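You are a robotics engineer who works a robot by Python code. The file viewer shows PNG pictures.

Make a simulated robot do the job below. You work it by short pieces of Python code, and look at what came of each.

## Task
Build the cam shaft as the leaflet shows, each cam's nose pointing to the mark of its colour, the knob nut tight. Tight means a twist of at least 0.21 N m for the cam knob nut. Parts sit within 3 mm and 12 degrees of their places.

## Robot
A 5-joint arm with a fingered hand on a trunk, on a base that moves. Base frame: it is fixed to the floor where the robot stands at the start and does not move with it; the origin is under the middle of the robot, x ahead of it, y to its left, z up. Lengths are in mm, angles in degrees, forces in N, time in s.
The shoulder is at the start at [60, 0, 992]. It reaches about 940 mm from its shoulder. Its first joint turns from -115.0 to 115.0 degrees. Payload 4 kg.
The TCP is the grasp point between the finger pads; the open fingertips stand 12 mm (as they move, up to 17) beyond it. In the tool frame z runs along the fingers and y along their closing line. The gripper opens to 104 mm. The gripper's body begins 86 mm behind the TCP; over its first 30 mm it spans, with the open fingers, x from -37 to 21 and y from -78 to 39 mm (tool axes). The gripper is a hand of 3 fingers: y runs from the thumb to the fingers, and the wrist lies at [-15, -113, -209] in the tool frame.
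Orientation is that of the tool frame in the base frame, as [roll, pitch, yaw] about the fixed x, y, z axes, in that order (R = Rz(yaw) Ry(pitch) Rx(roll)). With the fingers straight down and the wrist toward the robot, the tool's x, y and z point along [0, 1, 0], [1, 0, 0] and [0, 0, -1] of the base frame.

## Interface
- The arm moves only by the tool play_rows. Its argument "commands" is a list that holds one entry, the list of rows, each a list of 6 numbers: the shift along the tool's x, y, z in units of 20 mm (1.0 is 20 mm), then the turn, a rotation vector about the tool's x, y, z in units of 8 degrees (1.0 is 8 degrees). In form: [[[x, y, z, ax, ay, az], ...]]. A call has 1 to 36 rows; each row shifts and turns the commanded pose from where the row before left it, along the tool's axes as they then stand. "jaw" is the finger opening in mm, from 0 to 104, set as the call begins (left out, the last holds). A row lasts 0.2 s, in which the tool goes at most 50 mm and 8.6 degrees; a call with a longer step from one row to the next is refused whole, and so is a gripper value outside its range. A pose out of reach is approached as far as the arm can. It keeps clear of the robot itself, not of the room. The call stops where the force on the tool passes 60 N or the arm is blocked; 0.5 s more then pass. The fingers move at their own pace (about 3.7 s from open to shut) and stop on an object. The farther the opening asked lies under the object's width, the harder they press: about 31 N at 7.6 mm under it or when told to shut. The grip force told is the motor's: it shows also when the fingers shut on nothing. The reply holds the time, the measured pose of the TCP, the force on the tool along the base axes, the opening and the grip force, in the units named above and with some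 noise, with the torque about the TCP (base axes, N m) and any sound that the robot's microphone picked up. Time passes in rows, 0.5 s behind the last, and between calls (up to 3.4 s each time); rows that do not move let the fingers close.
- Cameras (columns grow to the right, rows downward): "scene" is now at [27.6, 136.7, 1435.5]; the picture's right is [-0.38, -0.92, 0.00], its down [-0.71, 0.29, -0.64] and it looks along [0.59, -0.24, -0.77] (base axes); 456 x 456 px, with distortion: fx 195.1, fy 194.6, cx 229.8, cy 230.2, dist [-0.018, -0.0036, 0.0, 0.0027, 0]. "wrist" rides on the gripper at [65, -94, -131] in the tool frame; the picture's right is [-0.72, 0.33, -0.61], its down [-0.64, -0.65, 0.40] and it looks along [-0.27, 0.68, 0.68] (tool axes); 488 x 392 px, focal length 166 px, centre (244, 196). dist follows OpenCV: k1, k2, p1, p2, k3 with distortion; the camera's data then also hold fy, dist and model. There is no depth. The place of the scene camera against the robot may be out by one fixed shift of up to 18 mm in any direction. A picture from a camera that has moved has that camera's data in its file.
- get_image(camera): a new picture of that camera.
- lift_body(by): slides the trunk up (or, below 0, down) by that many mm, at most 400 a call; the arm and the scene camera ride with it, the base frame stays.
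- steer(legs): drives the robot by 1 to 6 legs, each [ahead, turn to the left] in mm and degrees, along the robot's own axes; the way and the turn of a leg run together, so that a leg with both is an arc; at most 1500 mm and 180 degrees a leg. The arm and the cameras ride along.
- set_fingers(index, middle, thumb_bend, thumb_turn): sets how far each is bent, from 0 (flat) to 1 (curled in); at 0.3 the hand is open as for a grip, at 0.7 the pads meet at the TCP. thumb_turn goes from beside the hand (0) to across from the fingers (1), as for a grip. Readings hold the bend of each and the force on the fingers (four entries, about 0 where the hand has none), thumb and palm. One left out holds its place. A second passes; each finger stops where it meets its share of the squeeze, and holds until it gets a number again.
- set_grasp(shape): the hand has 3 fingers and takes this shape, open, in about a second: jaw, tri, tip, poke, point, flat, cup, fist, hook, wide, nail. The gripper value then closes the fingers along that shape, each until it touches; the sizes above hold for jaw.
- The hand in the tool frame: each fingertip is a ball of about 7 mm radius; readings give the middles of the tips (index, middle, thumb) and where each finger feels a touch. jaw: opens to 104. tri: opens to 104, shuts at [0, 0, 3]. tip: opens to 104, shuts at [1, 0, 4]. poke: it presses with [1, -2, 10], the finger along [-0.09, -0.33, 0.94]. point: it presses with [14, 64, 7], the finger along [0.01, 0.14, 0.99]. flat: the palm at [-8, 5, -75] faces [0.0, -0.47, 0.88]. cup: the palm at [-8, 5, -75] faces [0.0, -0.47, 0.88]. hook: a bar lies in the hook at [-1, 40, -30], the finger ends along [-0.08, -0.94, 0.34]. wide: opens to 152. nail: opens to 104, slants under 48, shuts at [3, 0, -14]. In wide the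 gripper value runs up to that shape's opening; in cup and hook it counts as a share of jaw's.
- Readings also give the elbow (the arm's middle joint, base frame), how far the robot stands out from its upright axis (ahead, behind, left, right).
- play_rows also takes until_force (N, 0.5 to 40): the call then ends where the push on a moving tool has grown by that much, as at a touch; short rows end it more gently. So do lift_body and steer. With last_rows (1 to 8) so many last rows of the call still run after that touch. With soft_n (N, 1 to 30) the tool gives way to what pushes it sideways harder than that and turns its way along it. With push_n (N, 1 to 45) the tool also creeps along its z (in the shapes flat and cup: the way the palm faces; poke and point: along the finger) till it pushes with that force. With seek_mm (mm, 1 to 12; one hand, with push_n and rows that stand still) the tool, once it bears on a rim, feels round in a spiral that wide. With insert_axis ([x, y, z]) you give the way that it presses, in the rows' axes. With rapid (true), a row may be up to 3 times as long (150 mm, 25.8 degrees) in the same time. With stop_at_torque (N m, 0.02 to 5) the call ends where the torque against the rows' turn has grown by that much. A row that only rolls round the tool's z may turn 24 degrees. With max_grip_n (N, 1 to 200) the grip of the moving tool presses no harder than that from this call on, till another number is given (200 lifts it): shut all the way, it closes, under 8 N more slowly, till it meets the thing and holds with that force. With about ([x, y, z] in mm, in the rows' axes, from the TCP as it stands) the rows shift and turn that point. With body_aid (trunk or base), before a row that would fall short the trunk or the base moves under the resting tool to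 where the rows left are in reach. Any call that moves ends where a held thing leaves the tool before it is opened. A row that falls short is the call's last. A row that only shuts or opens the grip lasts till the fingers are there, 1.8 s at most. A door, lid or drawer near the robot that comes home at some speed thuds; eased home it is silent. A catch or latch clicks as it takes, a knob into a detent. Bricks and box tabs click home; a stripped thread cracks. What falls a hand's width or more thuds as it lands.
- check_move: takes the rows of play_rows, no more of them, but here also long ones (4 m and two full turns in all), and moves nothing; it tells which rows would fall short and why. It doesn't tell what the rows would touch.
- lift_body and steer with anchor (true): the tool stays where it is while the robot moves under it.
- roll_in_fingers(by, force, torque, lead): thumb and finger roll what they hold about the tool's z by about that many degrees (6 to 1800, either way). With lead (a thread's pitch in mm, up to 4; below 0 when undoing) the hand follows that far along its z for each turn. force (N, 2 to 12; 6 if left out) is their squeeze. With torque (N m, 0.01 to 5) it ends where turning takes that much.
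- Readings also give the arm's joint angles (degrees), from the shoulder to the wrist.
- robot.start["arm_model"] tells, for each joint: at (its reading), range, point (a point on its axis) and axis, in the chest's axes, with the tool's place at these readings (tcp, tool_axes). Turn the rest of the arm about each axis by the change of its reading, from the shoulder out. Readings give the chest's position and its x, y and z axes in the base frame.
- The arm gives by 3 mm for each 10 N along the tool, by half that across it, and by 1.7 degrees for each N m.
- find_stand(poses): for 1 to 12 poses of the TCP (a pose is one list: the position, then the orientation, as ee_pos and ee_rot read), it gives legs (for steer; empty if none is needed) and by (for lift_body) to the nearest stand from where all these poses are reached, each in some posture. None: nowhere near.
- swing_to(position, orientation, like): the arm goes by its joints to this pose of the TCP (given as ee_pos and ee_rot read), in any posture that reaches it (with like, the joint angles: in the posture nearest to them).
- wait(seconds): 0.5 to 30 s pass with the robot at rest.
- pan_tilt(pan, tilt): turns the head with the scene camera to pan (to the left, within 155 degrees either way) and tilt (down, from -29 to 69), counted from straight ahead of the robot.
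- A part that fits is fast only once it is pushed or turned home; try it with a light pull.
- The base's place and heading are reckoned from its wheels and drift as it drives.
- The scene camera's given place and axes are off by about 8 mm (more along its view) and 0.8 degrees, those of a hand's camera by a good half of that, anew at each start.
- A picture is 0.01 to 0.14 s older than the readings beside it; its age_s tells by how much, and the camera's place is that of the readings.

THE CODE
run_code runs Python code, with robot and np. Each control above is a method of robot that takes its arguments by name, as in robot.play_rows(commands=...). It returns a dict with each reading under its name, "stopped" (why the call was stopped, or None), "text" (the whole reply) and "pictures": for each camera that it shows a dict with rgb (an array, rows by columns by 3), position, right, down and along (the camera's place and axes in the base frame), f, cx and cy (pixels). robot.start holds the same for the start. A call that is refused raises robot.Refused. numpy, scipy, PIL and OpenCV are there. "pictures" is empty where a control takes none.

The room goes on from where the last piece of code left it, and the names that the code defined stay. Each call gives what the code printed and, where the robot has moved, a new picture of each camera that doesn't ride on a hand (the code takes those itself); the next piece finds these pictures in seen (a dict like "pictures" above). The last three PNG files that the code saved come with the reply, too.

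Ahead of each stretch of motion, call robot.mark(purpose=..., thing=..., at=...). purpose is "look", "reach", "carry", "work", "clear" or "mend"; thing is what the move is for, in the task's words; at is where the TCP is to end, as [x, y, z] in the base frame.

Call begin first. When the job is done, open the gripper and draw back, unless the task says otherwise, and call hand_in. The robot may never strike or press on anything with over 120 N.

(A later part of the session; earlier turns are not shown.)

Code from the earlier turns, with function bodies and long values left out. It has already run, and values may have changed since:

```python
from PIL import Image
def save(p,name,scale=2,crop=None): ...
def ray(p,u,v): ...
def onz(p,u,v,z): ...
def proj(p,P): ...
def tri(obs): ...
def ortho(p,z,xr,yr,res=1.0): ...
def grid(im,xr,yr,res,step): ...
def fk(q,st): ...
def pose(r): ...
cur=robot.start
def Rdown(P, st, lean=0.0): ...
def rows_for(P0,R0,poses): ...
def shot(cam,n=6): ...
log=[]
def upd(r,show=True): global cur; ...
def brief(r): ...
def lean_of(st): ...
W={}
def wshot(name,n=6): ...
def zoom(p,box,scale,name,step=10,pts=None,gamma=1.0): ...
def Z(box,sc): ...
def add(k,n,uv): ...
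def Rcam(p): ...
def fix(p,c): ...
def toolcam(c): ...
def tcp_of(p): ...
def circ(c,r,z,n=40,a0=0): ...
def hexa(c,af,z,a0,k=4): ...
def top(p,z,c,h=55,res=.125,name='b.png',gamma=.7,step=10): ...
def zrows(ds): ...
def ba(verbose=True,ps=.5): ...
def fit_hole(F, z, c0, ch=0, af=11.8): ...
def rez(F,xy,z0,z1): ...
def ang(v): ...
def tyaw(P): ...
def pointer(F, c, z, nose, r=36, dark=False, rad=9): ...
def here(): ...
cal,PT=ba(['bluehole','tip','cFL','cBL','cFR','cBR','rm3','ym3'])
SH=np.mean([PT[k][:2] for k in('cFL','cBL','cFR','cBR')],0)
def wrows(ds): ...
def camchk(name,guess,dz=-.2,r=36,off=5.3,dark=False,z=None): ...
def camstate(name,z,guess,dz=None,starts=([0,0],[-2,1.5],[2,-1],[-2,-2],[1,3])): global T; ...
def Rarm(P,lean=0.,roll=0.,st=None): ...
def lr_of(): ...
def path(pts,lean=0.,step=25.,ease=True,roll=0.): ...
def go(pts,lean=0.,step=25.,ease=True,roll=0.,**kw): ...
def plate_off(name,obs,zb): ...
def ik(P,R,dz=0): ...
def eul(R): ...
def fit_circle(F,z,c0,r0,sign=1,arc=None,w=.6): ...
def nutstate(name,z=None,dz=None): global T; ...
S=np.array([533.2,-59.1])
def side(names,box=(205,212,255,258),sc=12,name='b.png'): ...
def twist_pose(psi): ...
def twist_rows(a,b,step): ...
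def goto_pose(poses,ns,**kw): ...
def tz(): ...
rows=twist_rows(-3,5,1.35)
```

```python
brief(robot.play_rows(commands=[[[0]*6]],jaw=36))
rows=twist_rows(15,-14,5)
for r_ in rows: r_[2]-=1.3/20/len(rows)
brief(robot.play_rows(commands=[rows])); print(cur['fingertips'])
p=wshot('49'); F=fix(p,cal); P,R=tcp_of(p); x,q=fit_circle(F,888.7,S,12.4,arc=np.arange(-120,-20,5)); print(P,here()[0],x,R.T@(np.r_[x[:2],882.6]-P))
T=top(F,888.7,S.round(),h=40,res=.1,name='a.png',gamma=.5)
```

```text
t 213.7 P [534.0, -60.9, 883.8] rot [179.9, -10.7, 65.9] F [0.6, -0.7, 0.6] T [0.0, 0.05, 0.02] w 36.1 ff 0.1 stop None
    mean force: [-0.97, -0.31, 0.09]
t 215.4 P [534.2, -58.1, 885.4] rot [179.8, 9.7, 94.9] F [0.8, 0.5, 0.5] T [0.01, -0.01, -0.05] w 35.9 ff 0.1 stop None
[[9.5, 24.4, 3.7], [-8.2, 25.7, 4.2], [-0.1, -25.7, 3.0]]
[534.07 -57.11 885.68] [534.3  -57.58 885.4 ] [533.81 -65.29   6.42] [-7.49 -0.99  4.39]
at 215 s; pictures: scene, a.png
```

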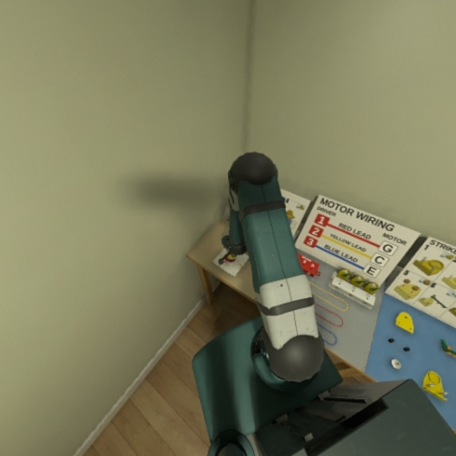

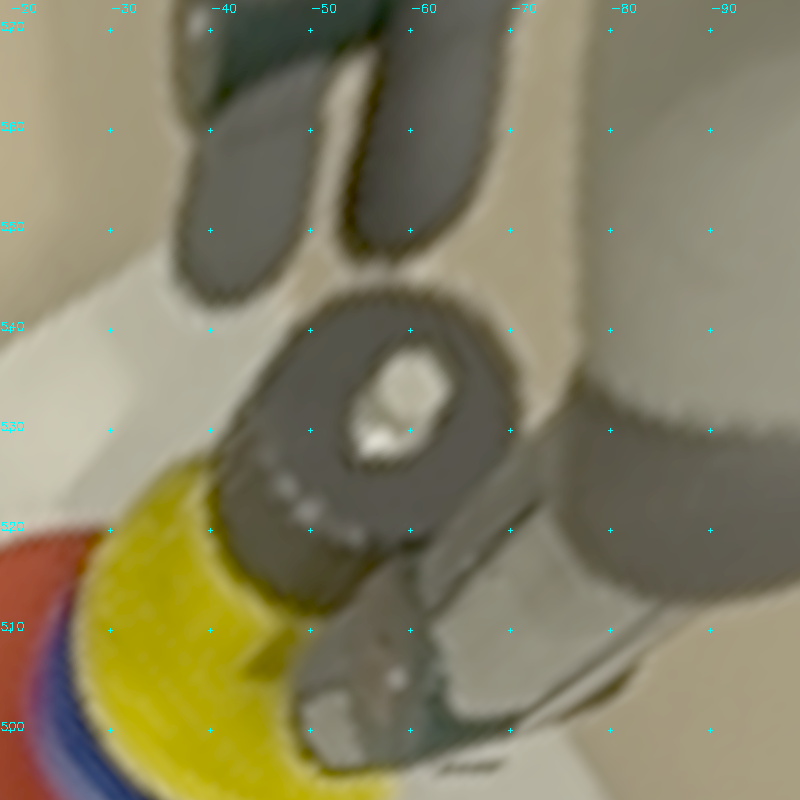

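```python
brief(robot.play_rows(commands=[[[0,-.8/20,-.4/20,0,0,0]]+[[0]*6]*2],jaw=0,max_grip_n=25)); tz()
r=brief(robot.play_rows(commands=[twist_rows(-14,-2,1.5)],stop_at_torque=.3)); tz()
wshot('50'); side(['49','50'])
```

```text
t 217.5 P [532.1, -57.2, 884.8] rot [179.8, 9.7, 94.9] F [-0.1, 2.5, -0.1] T [-0.02, -0.02, 0.0] w 19.5 ff 24.8 stop None
    mean force: [-0.38, 1.62, -0.25]
    touch: [[5.6, 12.3, 3.8], [-7.6, 11.8, 3.5], [-1.0, -13.3, 3.4]]
   psi -14.0 torque about nut [-0.03 -0.02  0.  ] tips [[10.1, 13.8, 3.0], [-9.2, 16.6, 3.8], [0.3, -18.0, 4.0]] [7.9, 10.0, 0.0, 0.1, 18.1, 0.0]
t 219.5 P [533.5, -56.6, 884.9] rot [179.7, 1.4, 83.2] F [0.5, 5.9, -0.4] T [-0.04, -0.01, 0.11] w 17.4 ff 24.8 stop None
    touch: [[6.2, 9.7, 3.2], [-6.8, 12.9, 2.8], [-2.6, -14.5, 3.7]]
   psi -2.2 torque about nut [-0.06 -0.01  0.12] tips [[8.9, 12.9, 3.4], [-6.7, 16.8, 4.9], [-1.6, -17.9, 3.0]] [11.1, 15.9, 0.0, 0.0, 22.9, 0.1]
at 219 s; pictures: scene, b.png
```

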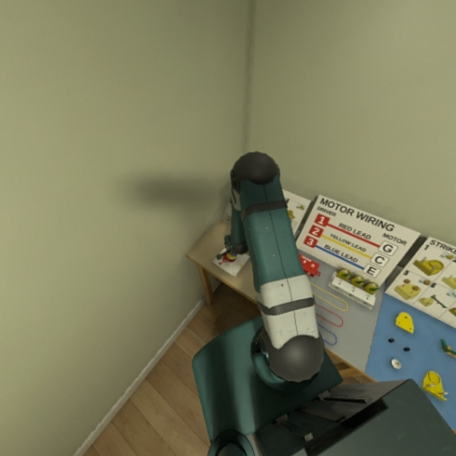

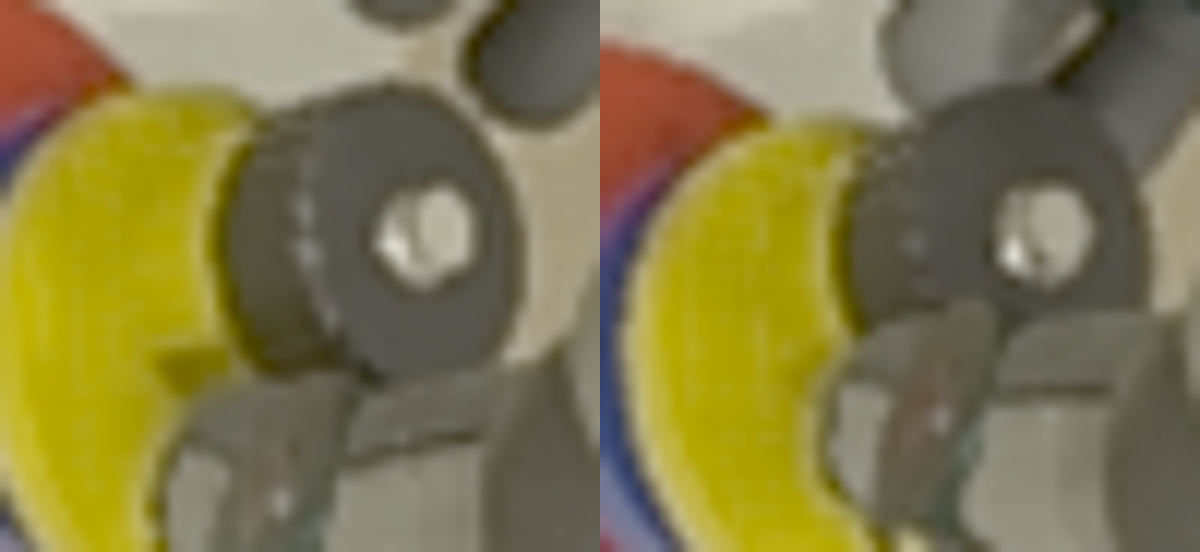

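```python
rows=twist_rows(-2,7,1.3)
for k in range(3): rows[k][0]+=.2/20
r=brief(robot.play_rows(commands=[rows],stop_at_torque=.2)); tz()
wshot('51'); side(['50','51'])
```

```text
t 221.5 P [533.2, -56.7, 885.1] rot [-180.0, -4.6, 74.4] F [-0.3, 5.1, 0.6] T [-0.03, 0.02, 0.24] w 17.3 ff 25.4 stop None
    touch: [[6.4, 10.4, 2.7], [-7.2, 13.1, 4.1], [-1.1, -13.6, 2.8]]
   psi 6.6 torque about nut [-0.05  0.02  0.25] tips [[10.9, 13.4, 2.7], [-10.4, 16.7, 4.0], [-1.2, -18.0, 2.7]] [14.4, 12.9, 0.0, 0.0, 21.4, 0.1]
at 221 s; pictures: scene, b.png
```

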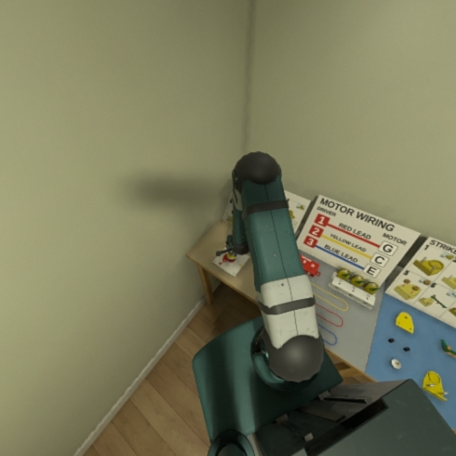

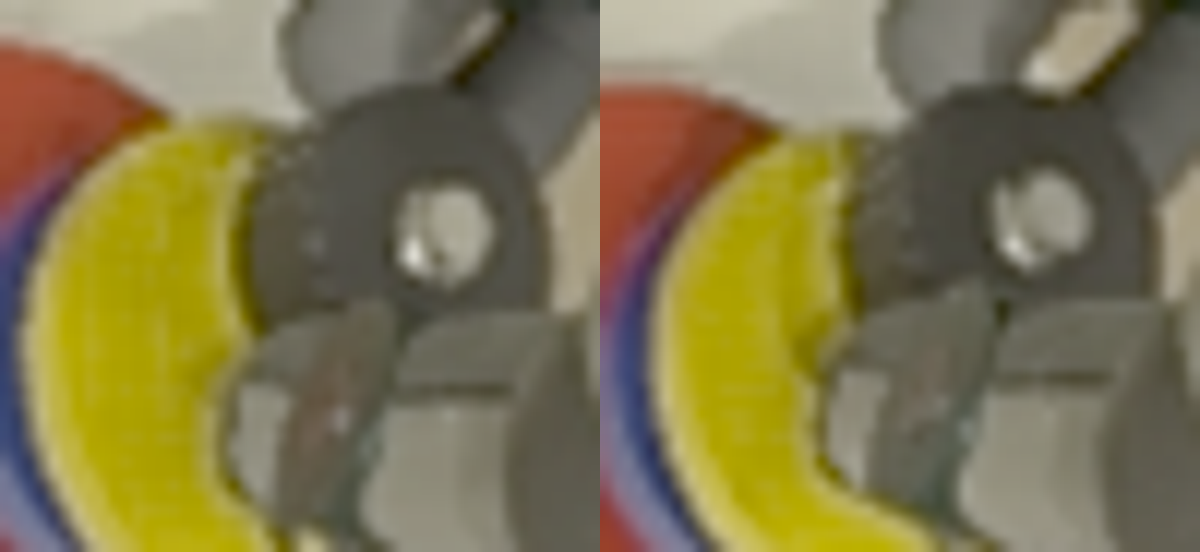

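```python
r=brief(robot.play_rows(commands=[twist_rows(7,11,1.35)],stop_at_torque=.1)); t1=tz()
r=brief(robot.wait(seconds=.5)); t2=tz()
wshot('52',2); side(['51','52'])
if (t1+t2)/2>.24 or cur['grip_width']<12:
    robot.mark(purpose='clear',thing='knob nut',at=[490,-105,940])
    brief(robot.play_rows(commands=[[[0]*6]],jaw=48))
```

```text
t 222.3 P [533.4, -57.0, 885.1] rot [179.7, -7.4, 70.7] F [-1.4, 3.3, 0.1] T [-0.04, 0.03, 0.23] w 17.3 ff 25.1 stop None
    touch: [[7.1, 9.9, 2.8], [-7.6, 12.9, 4.3], [-1.1, -12.4, 2.9]]
   psi 10.3 torque about nut [-0.05  0.03  0.23] tips [[10.9, 13.4, 2.7], [-10.4, 16.7, 4.0], [-2.1, -17.3, 4.1]] [12.1, 12.6, 0.0, 0.1, 23.1, 0.0]
t 222.8 P [534.1, -58.0, 885.5] rot [179.7, -7.4, 70.6] F [-0.5, 4.6, 0.4] T [-0.06, -0.03, 0.26] w 17.6 ff 25.3 stop None
    mean force: [-0.82, 3.93, 0.18]
    touch: [[6.7, 9.8, 3.1], [-8.0, 12.9, 3.9], [-0.9, -12.8, 3.4]]
   psi 10.4 torque about nut [-0.08 -0.03  0.27] tips [[9.4, 13.5, 2.3], [-10.4, 16.7, 4.0], [-0.2, -18.5, 3.4]] [13.6, 12.4, 0.0, 0.1, 23.7, 0.0]
t 224.0 P [532.5, -58.8, 885.8] rot [179.7, -7.6, 70.0] F [0.6, -1.1, 0.9] T [-0.04, 0.01, -0.01] w 48.5 ff 0.0 stop None
    mean force: [-0.04, 1.02, -0.64]
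at 224 s; pictures: scene, b.png
```

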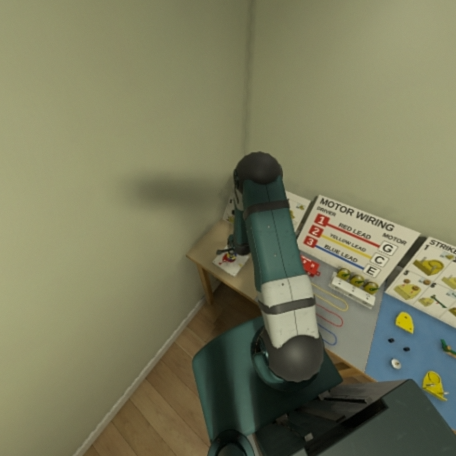

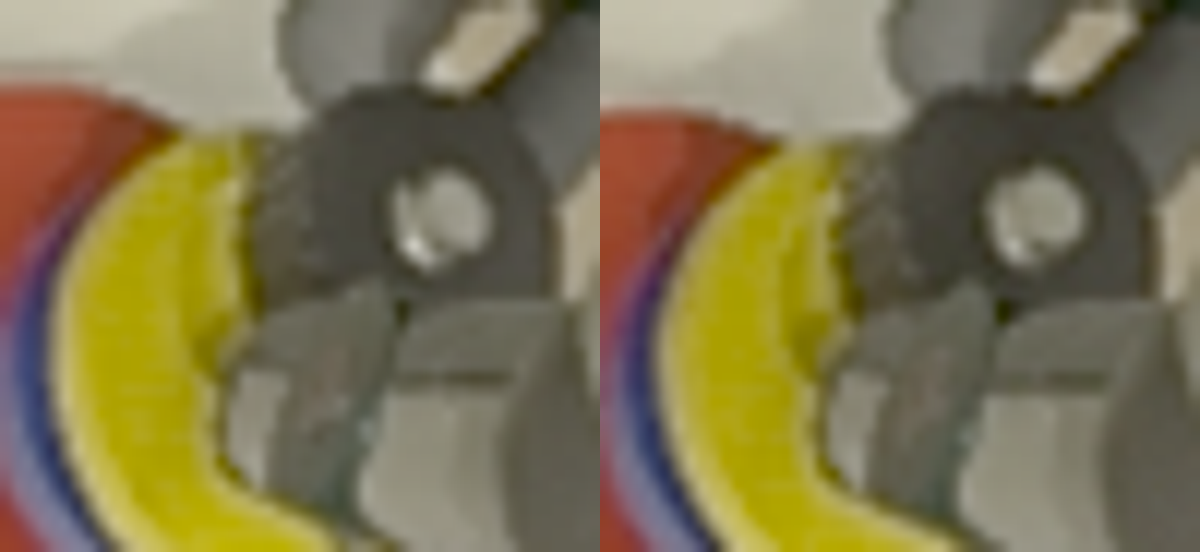

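```python
p=wshot('53',10)
print('unloaded tz',np.mean([l['ft_torque'][2] for l in log if l['finger_force']<1]),np.std([l['ft_torque'][2] for l in log if l['finger_force']<1]))
print([l['text'].split('\n')[-1] for l in log if 'sound' in l['text'] or 'crack' in l['text']])
ims=[]
for n in('43','49','53'):
    F=fix(W[n],cal); xr,yr=(508,558),(-80,-30); ims.append((255*(ortho(F,888,xr,yr,.1)/255.)**.45).astype(np.uint8))
Image.fromarray(np.concatenate(ims,1)).save('a.png')
ims=[]
for n in('37','42','43','53'):
    F=fix(W[n],cal); xr,yr=(488,578),(-104,-14); ims.append(grid((255*(ortho(F,862.5,xr,yr,.2)/255.)**.7).astype(np.uint8),xr,yr,.2,10))
Image.fromarray(np.concatenate([np.concatenate(ims[:2],1),np.concatenate(ims[2:],1)],0)).save('b.png')
```

```text
unloaded tz -0.0007692307692307688 0.0216480727376466
[]
at 224 s; pictures: a.png, b.png
```

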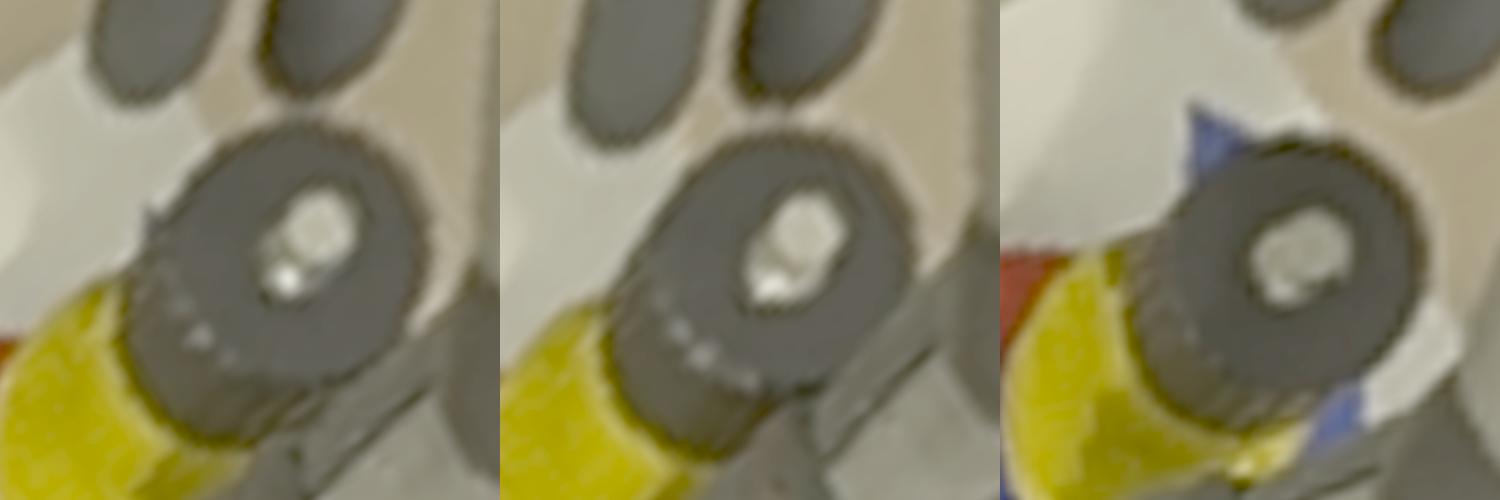

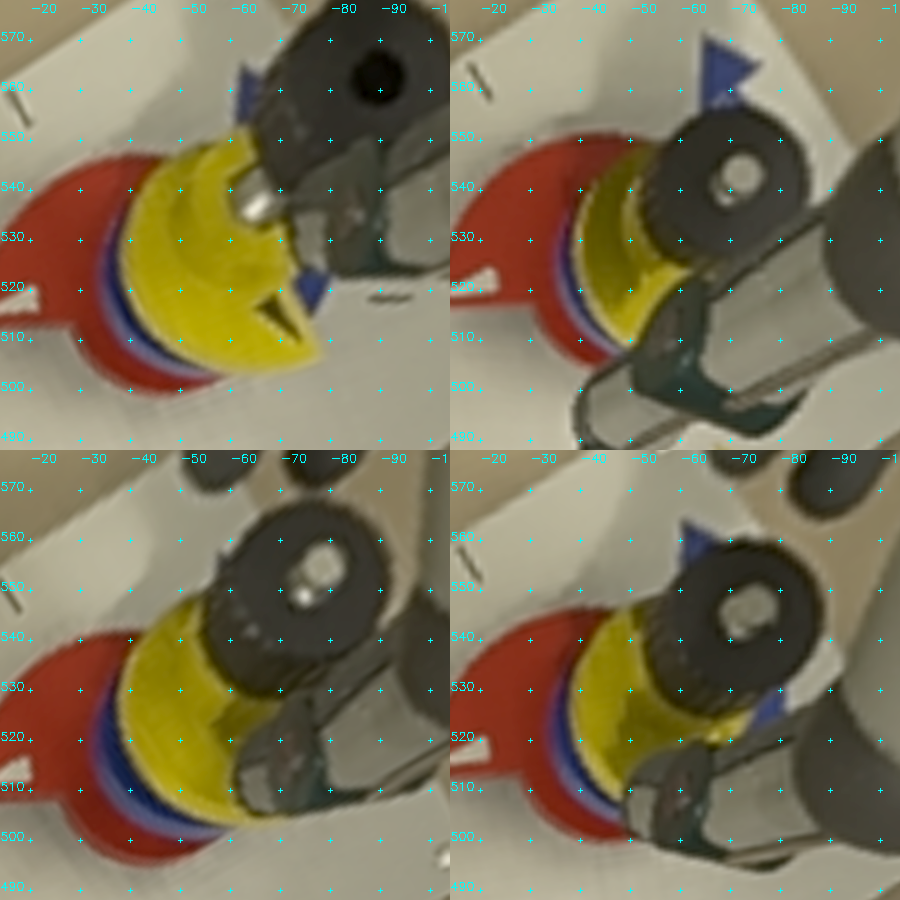

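```python
robot.mark(purpose='work',thing='knob nut',at=[533.5,-58,885])
brief(robot.play_rows(commands=[twist_rows(11,-19,5)],jaw=38))
brief(robot.play_rows(commands=[[[.3/20,0,0,0,0,0]]+[[0]*6]*2],jaw=0,max_grip_n=23)); tz()
r=brief(robot.play_rows(commands=[twist_rows(-19,11,2)],stop_at_torque=.3)); t=[tz()]
for _ in range(2):
    if cur['grip_width']>12: brief(robot.wait(seconds=.5)); t.append(tz())
print(np.mean(t)); wshot('54',2); side(['52','54'])
```

```text
t 225.7 P [532.2, -58.3, 885.8] rot [179.6, 13.6, 100.0] F [0.6, 0.0, 0.4] T [0.01, 0.06, -0.01] w 38.6 ff 0.1 stop None
t 227.9 P [532.1, -57.8, 886.2] rot [179.6, 13.5, 100.0] F [-0.3, -0.6, -0.2] T [-0.02, -0.02, 0.03] w 19.3 ff 19.2 stop None
    mean force: [0.18, -1.01, -0.22]
    touch: [[6.4, 10.6, 3.3], [-7.1, 11.8, 4.3], [-0.3, -14.1, 3.0]]
   psi -19.1 torque about nut [-0.02 -0.02  0.03] tips [[8.6, 14.9, 3.3], [-9.1, 16.4, 3.9], [0.6, -19.5, 3.2]] [6.8, 9.2, 0.0, 0.0, 16.0, 0.0]
t 232.8 P [534.3, -57.1, 886.7] rot [179.9, -7.6, 70.4] F [1.5, 3.6, 0.4] T [-0.08, -0.03, 0.33] w 17.6 ff 23.0 stop None
    touch: [[6.4, 9.8, 2.8], [-7.4, 14.4, 4.0], [0.0, -13.7, 1.8]]
   psi 10.6 torque about nut [-0.09 -0.03  0.34] tips [[9.1, 12.8, 3.1], [-7.2, 17.8, 4.1], [-1.4, -18.1, 1.6]] [10.4, 17.5, 0.1, 0.0, 20.2, 0.0]
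t 233.3 P [534.2, -57.2, 886.6] rot [179.9, -7.6, 70.4] F [1.2, 3.7, 0.8] T [-0.1, -0.01, 0.28] w 18.0 ff 22.7 stop None
    mean force: [1.42, 3.27, -0.1]
    touch: [[6.1, 10.3, 2.4], [-6.8, 13.8, 3.8], [-0.4, -13.0, 1.9]]
   psi 10.6 torque about nut [-0.11 -0.01  0.29] tips [[9.1, 12.8, 3.1], [-7.3, 17.9, 3.5], [-1.4, -18.1, 1.6]] [10.2, 17.5, 0.1, 0.0, 20.5, 0.0]
t 233.8 P [539.4, -57.1, 887.5] rot [179.5, -8.0, 70.2] F [13.8, 8.3, 0.8] T [-0.01, -0.02, 0.11] w 12.4 ff 23.3 stop None
    mean force: [9.88, 7.56, 0.32]
    touch: [-, [-8.8, 8.9, 2.9], [9.5, -0.3, 1.2]]
   psi 10.8 torque about nut [-0.04  0.03  0.13] tips [[7.4, 8.5, 3.2], [-8.9, 13.2, 2.6], [12.8, 1.5, -3.5]] [0.0, 10.9, 0.0, 0.0, 14.7, 0.1]
0.25123473728286977
at 234 s; pictures: scene, b.png
```

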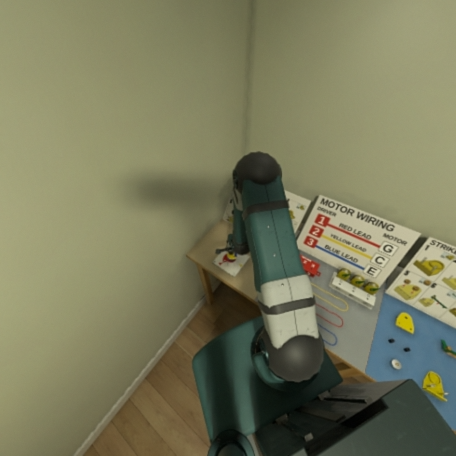

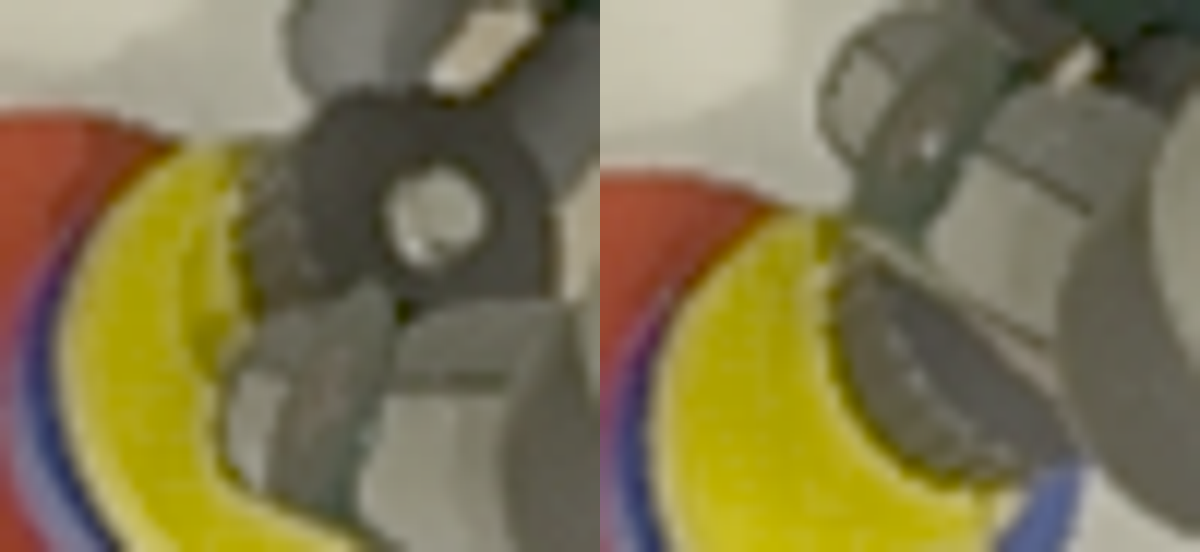

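```python
robot.mark(purpose='clear',thing='knob nut',at=[490,-135,965])
brief(robot.play_rows(commands=[wrows([[3,2,1],[1.5,1,5],[0,0,9],[-2,-2,11]])],max_grip_n=3))
go([[525,-85,945],[490,-140,960]],0,step=24,jaw=80)
p=wshot('55',10); save(p,'w.png',2.5); zoom(p,(100,140,240,280),8,'b.png',gamma=.7)
F=fix(p,cal); T=top(F,843.5,SH.round(),h=75,res=.15,name='a.png')
```

```text
t 235.1 P [534.6, -59.6, 912.0] rot [179.9, -7.9, 70.0] F [1.3, -0.4, 0.9] T [0.02, -0.01, -0.05] w 5.1 ff 0.0 stop stopped in row 4: the held thing left the tool; the commanded pose is now the measured one
t 236.9 P [488.5, -138.4, 959.9] rot [179.9, -0.1, 70.0] F [-0.2, -0.3, -1.0] T [-0.02, -0.01, 0.01] w 77.0 ff 0.0 stop None
at 237 s; pictures: scene, w.png, b.png, a.png
```

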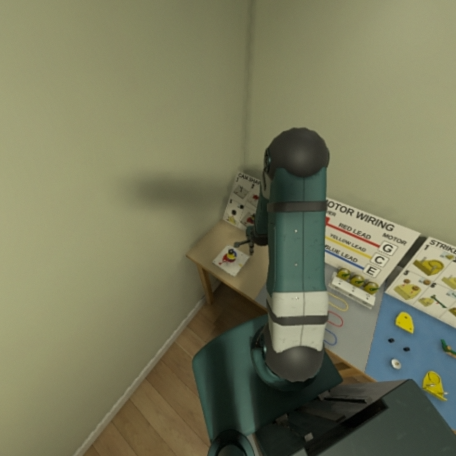

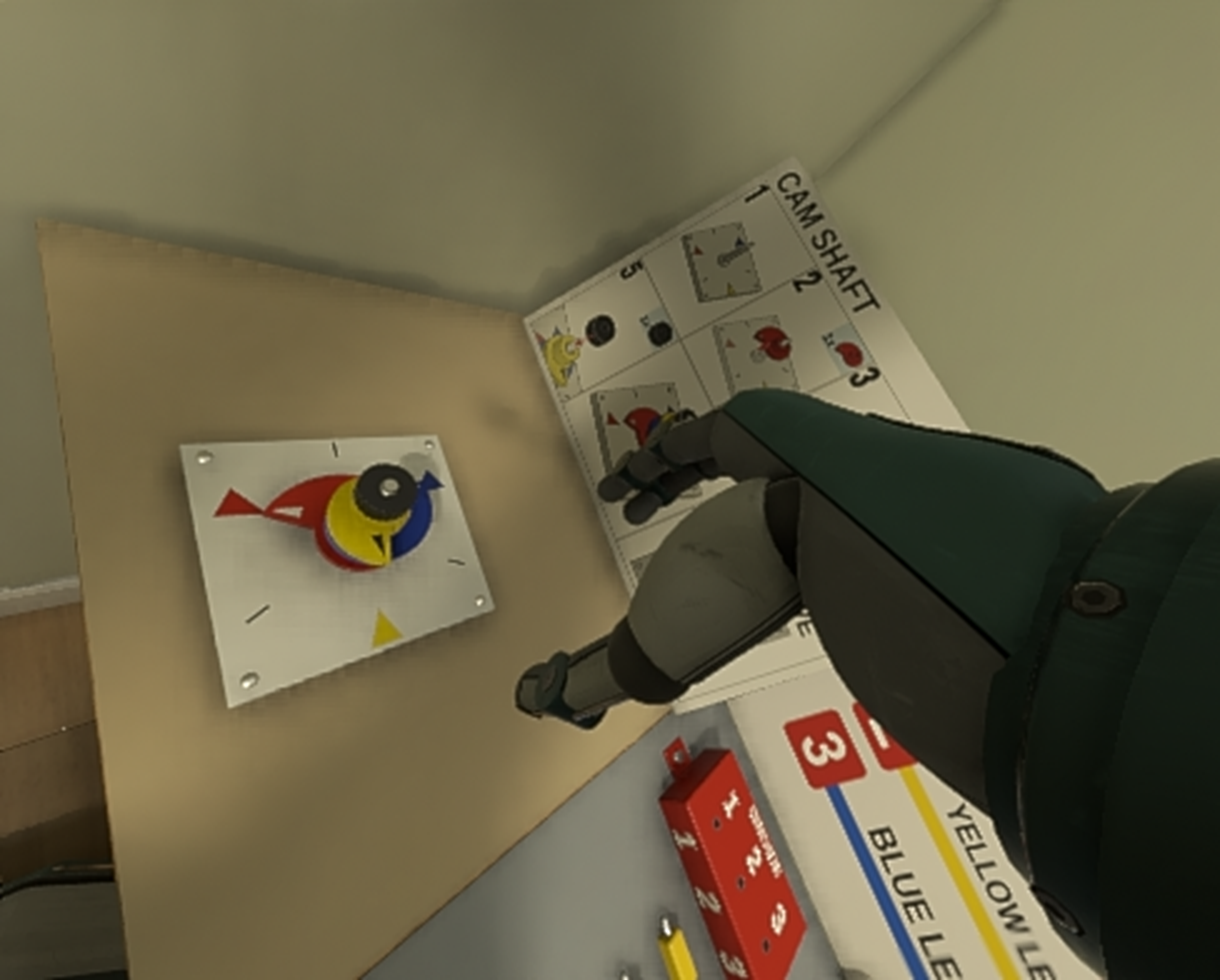

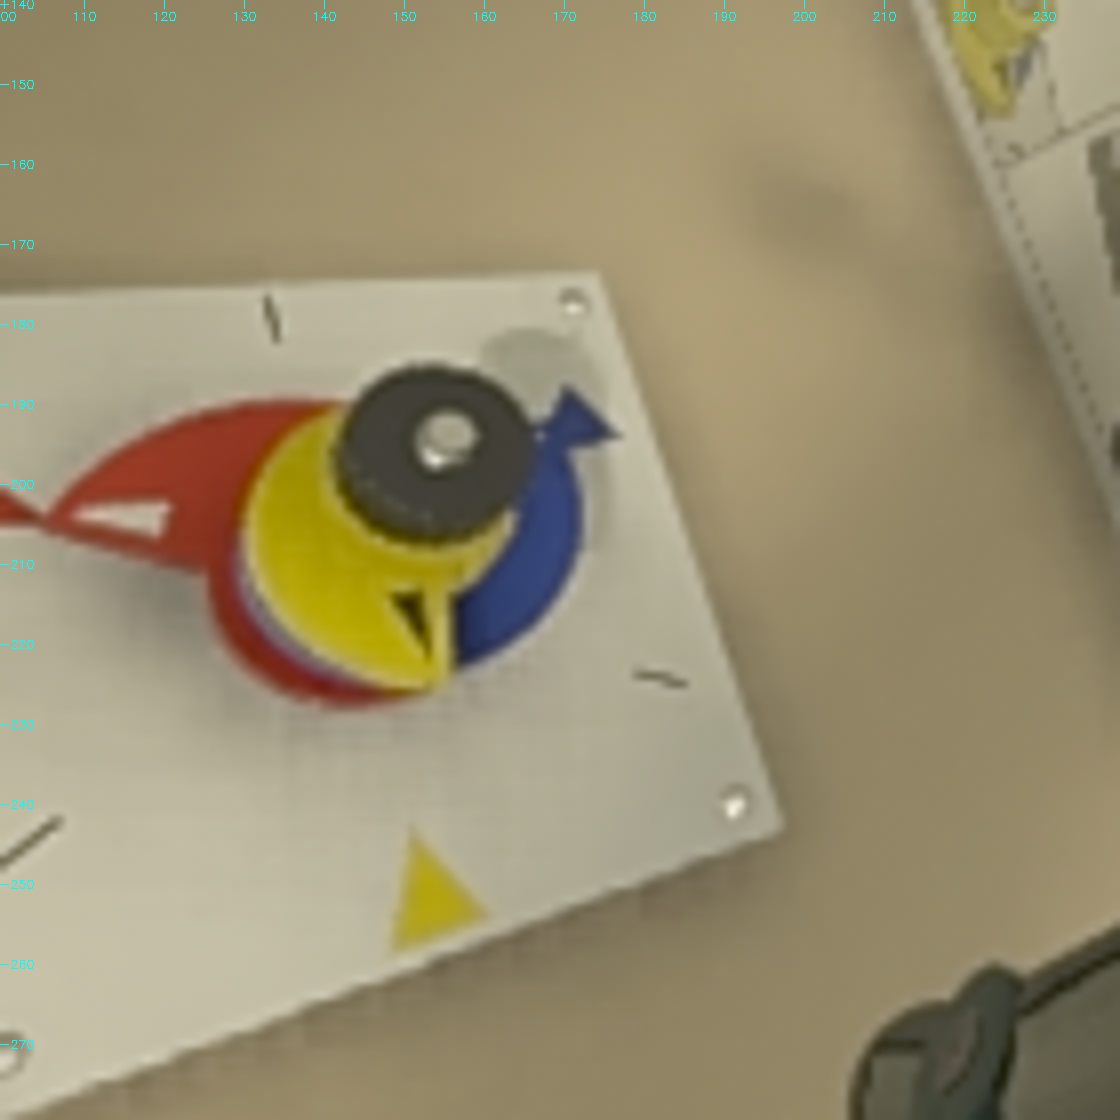

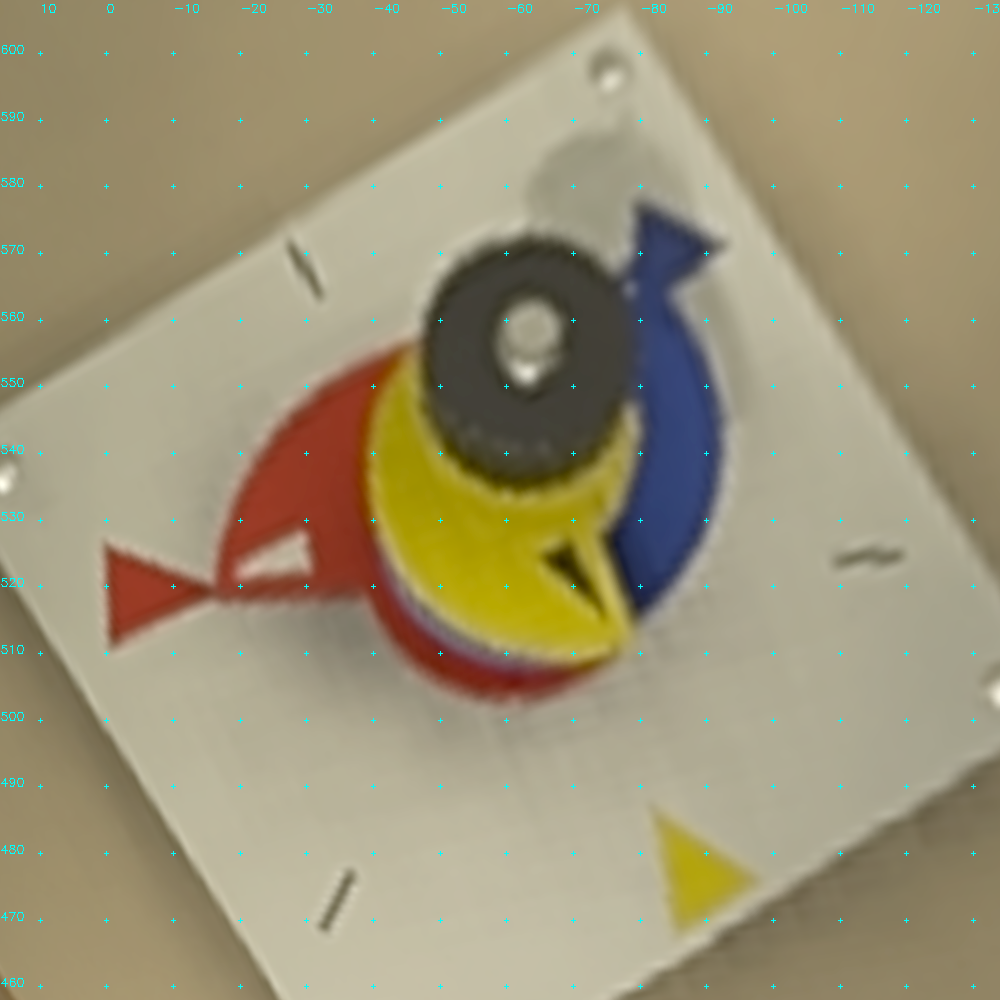

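```python
zb=Z((100,140),8)
d=plate_off('55',{'ym1':(391,955),'ym2':(491,916),'ym3':(413,824),'cBR':(785,828),'sBR':(735,801),'cBL':(599,272),'sBL':(573,303),'tL':(273,318),'tB':(661,680)},zb)
F=fix(W['55'],cal); F['position']=F['position']+d; print(d)
q,A=pointer(F,S,825.8,94,r=36); print('red',ang(q-S)+5.3-92.9,np.linalg.norm(q-S))
q,A=pointer(F,S,862.5,204,r=19.5,dark=True); print('yellow',ang(q-S)+9.5+146.9,np.linalg.norm(q-S))
ims=[]
for n,G in(('25',fix(W['25'],cal)),('55',F)):
    xr,yr=(495,585),(-104,-30); ims.append(grid((255*(ortho(G,844.3,xr,yr,.125)/255.)**.6).astype(np.uint8),xr,yr,.125,10))
Image.fromarray(np.concatenate(ims,1)).save('a.png')
print('nut',fit_circle(F,888.7,S,12.4,arc=np.arange(-90,90,5)))
```

```text
[ 0.18  1.48 -0.57]
red 5.375414855083065 36.420570489840976
yellow -1.3773195846117403 19.643775075911684
nut (array([532.79, -59.13,  12.99]), np.float64(-56.64609386674637))
at 237 s; pictures: a.png
```

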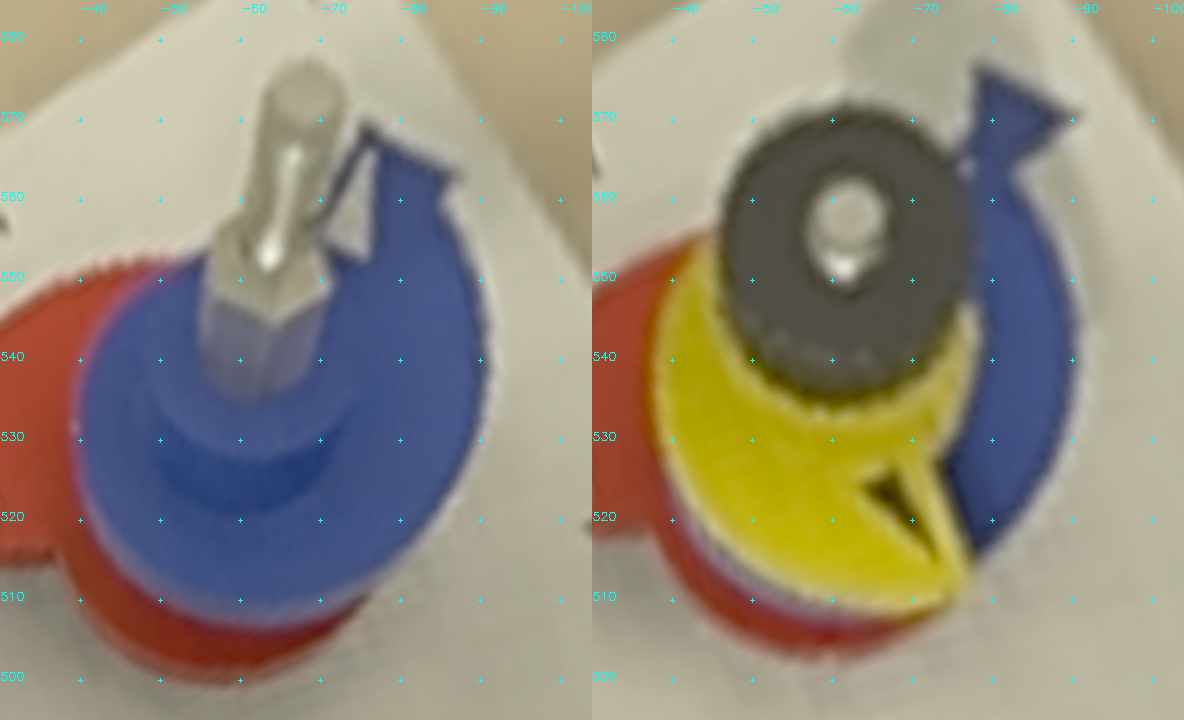

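Request:
hand_in()

```text
Handed in.
```

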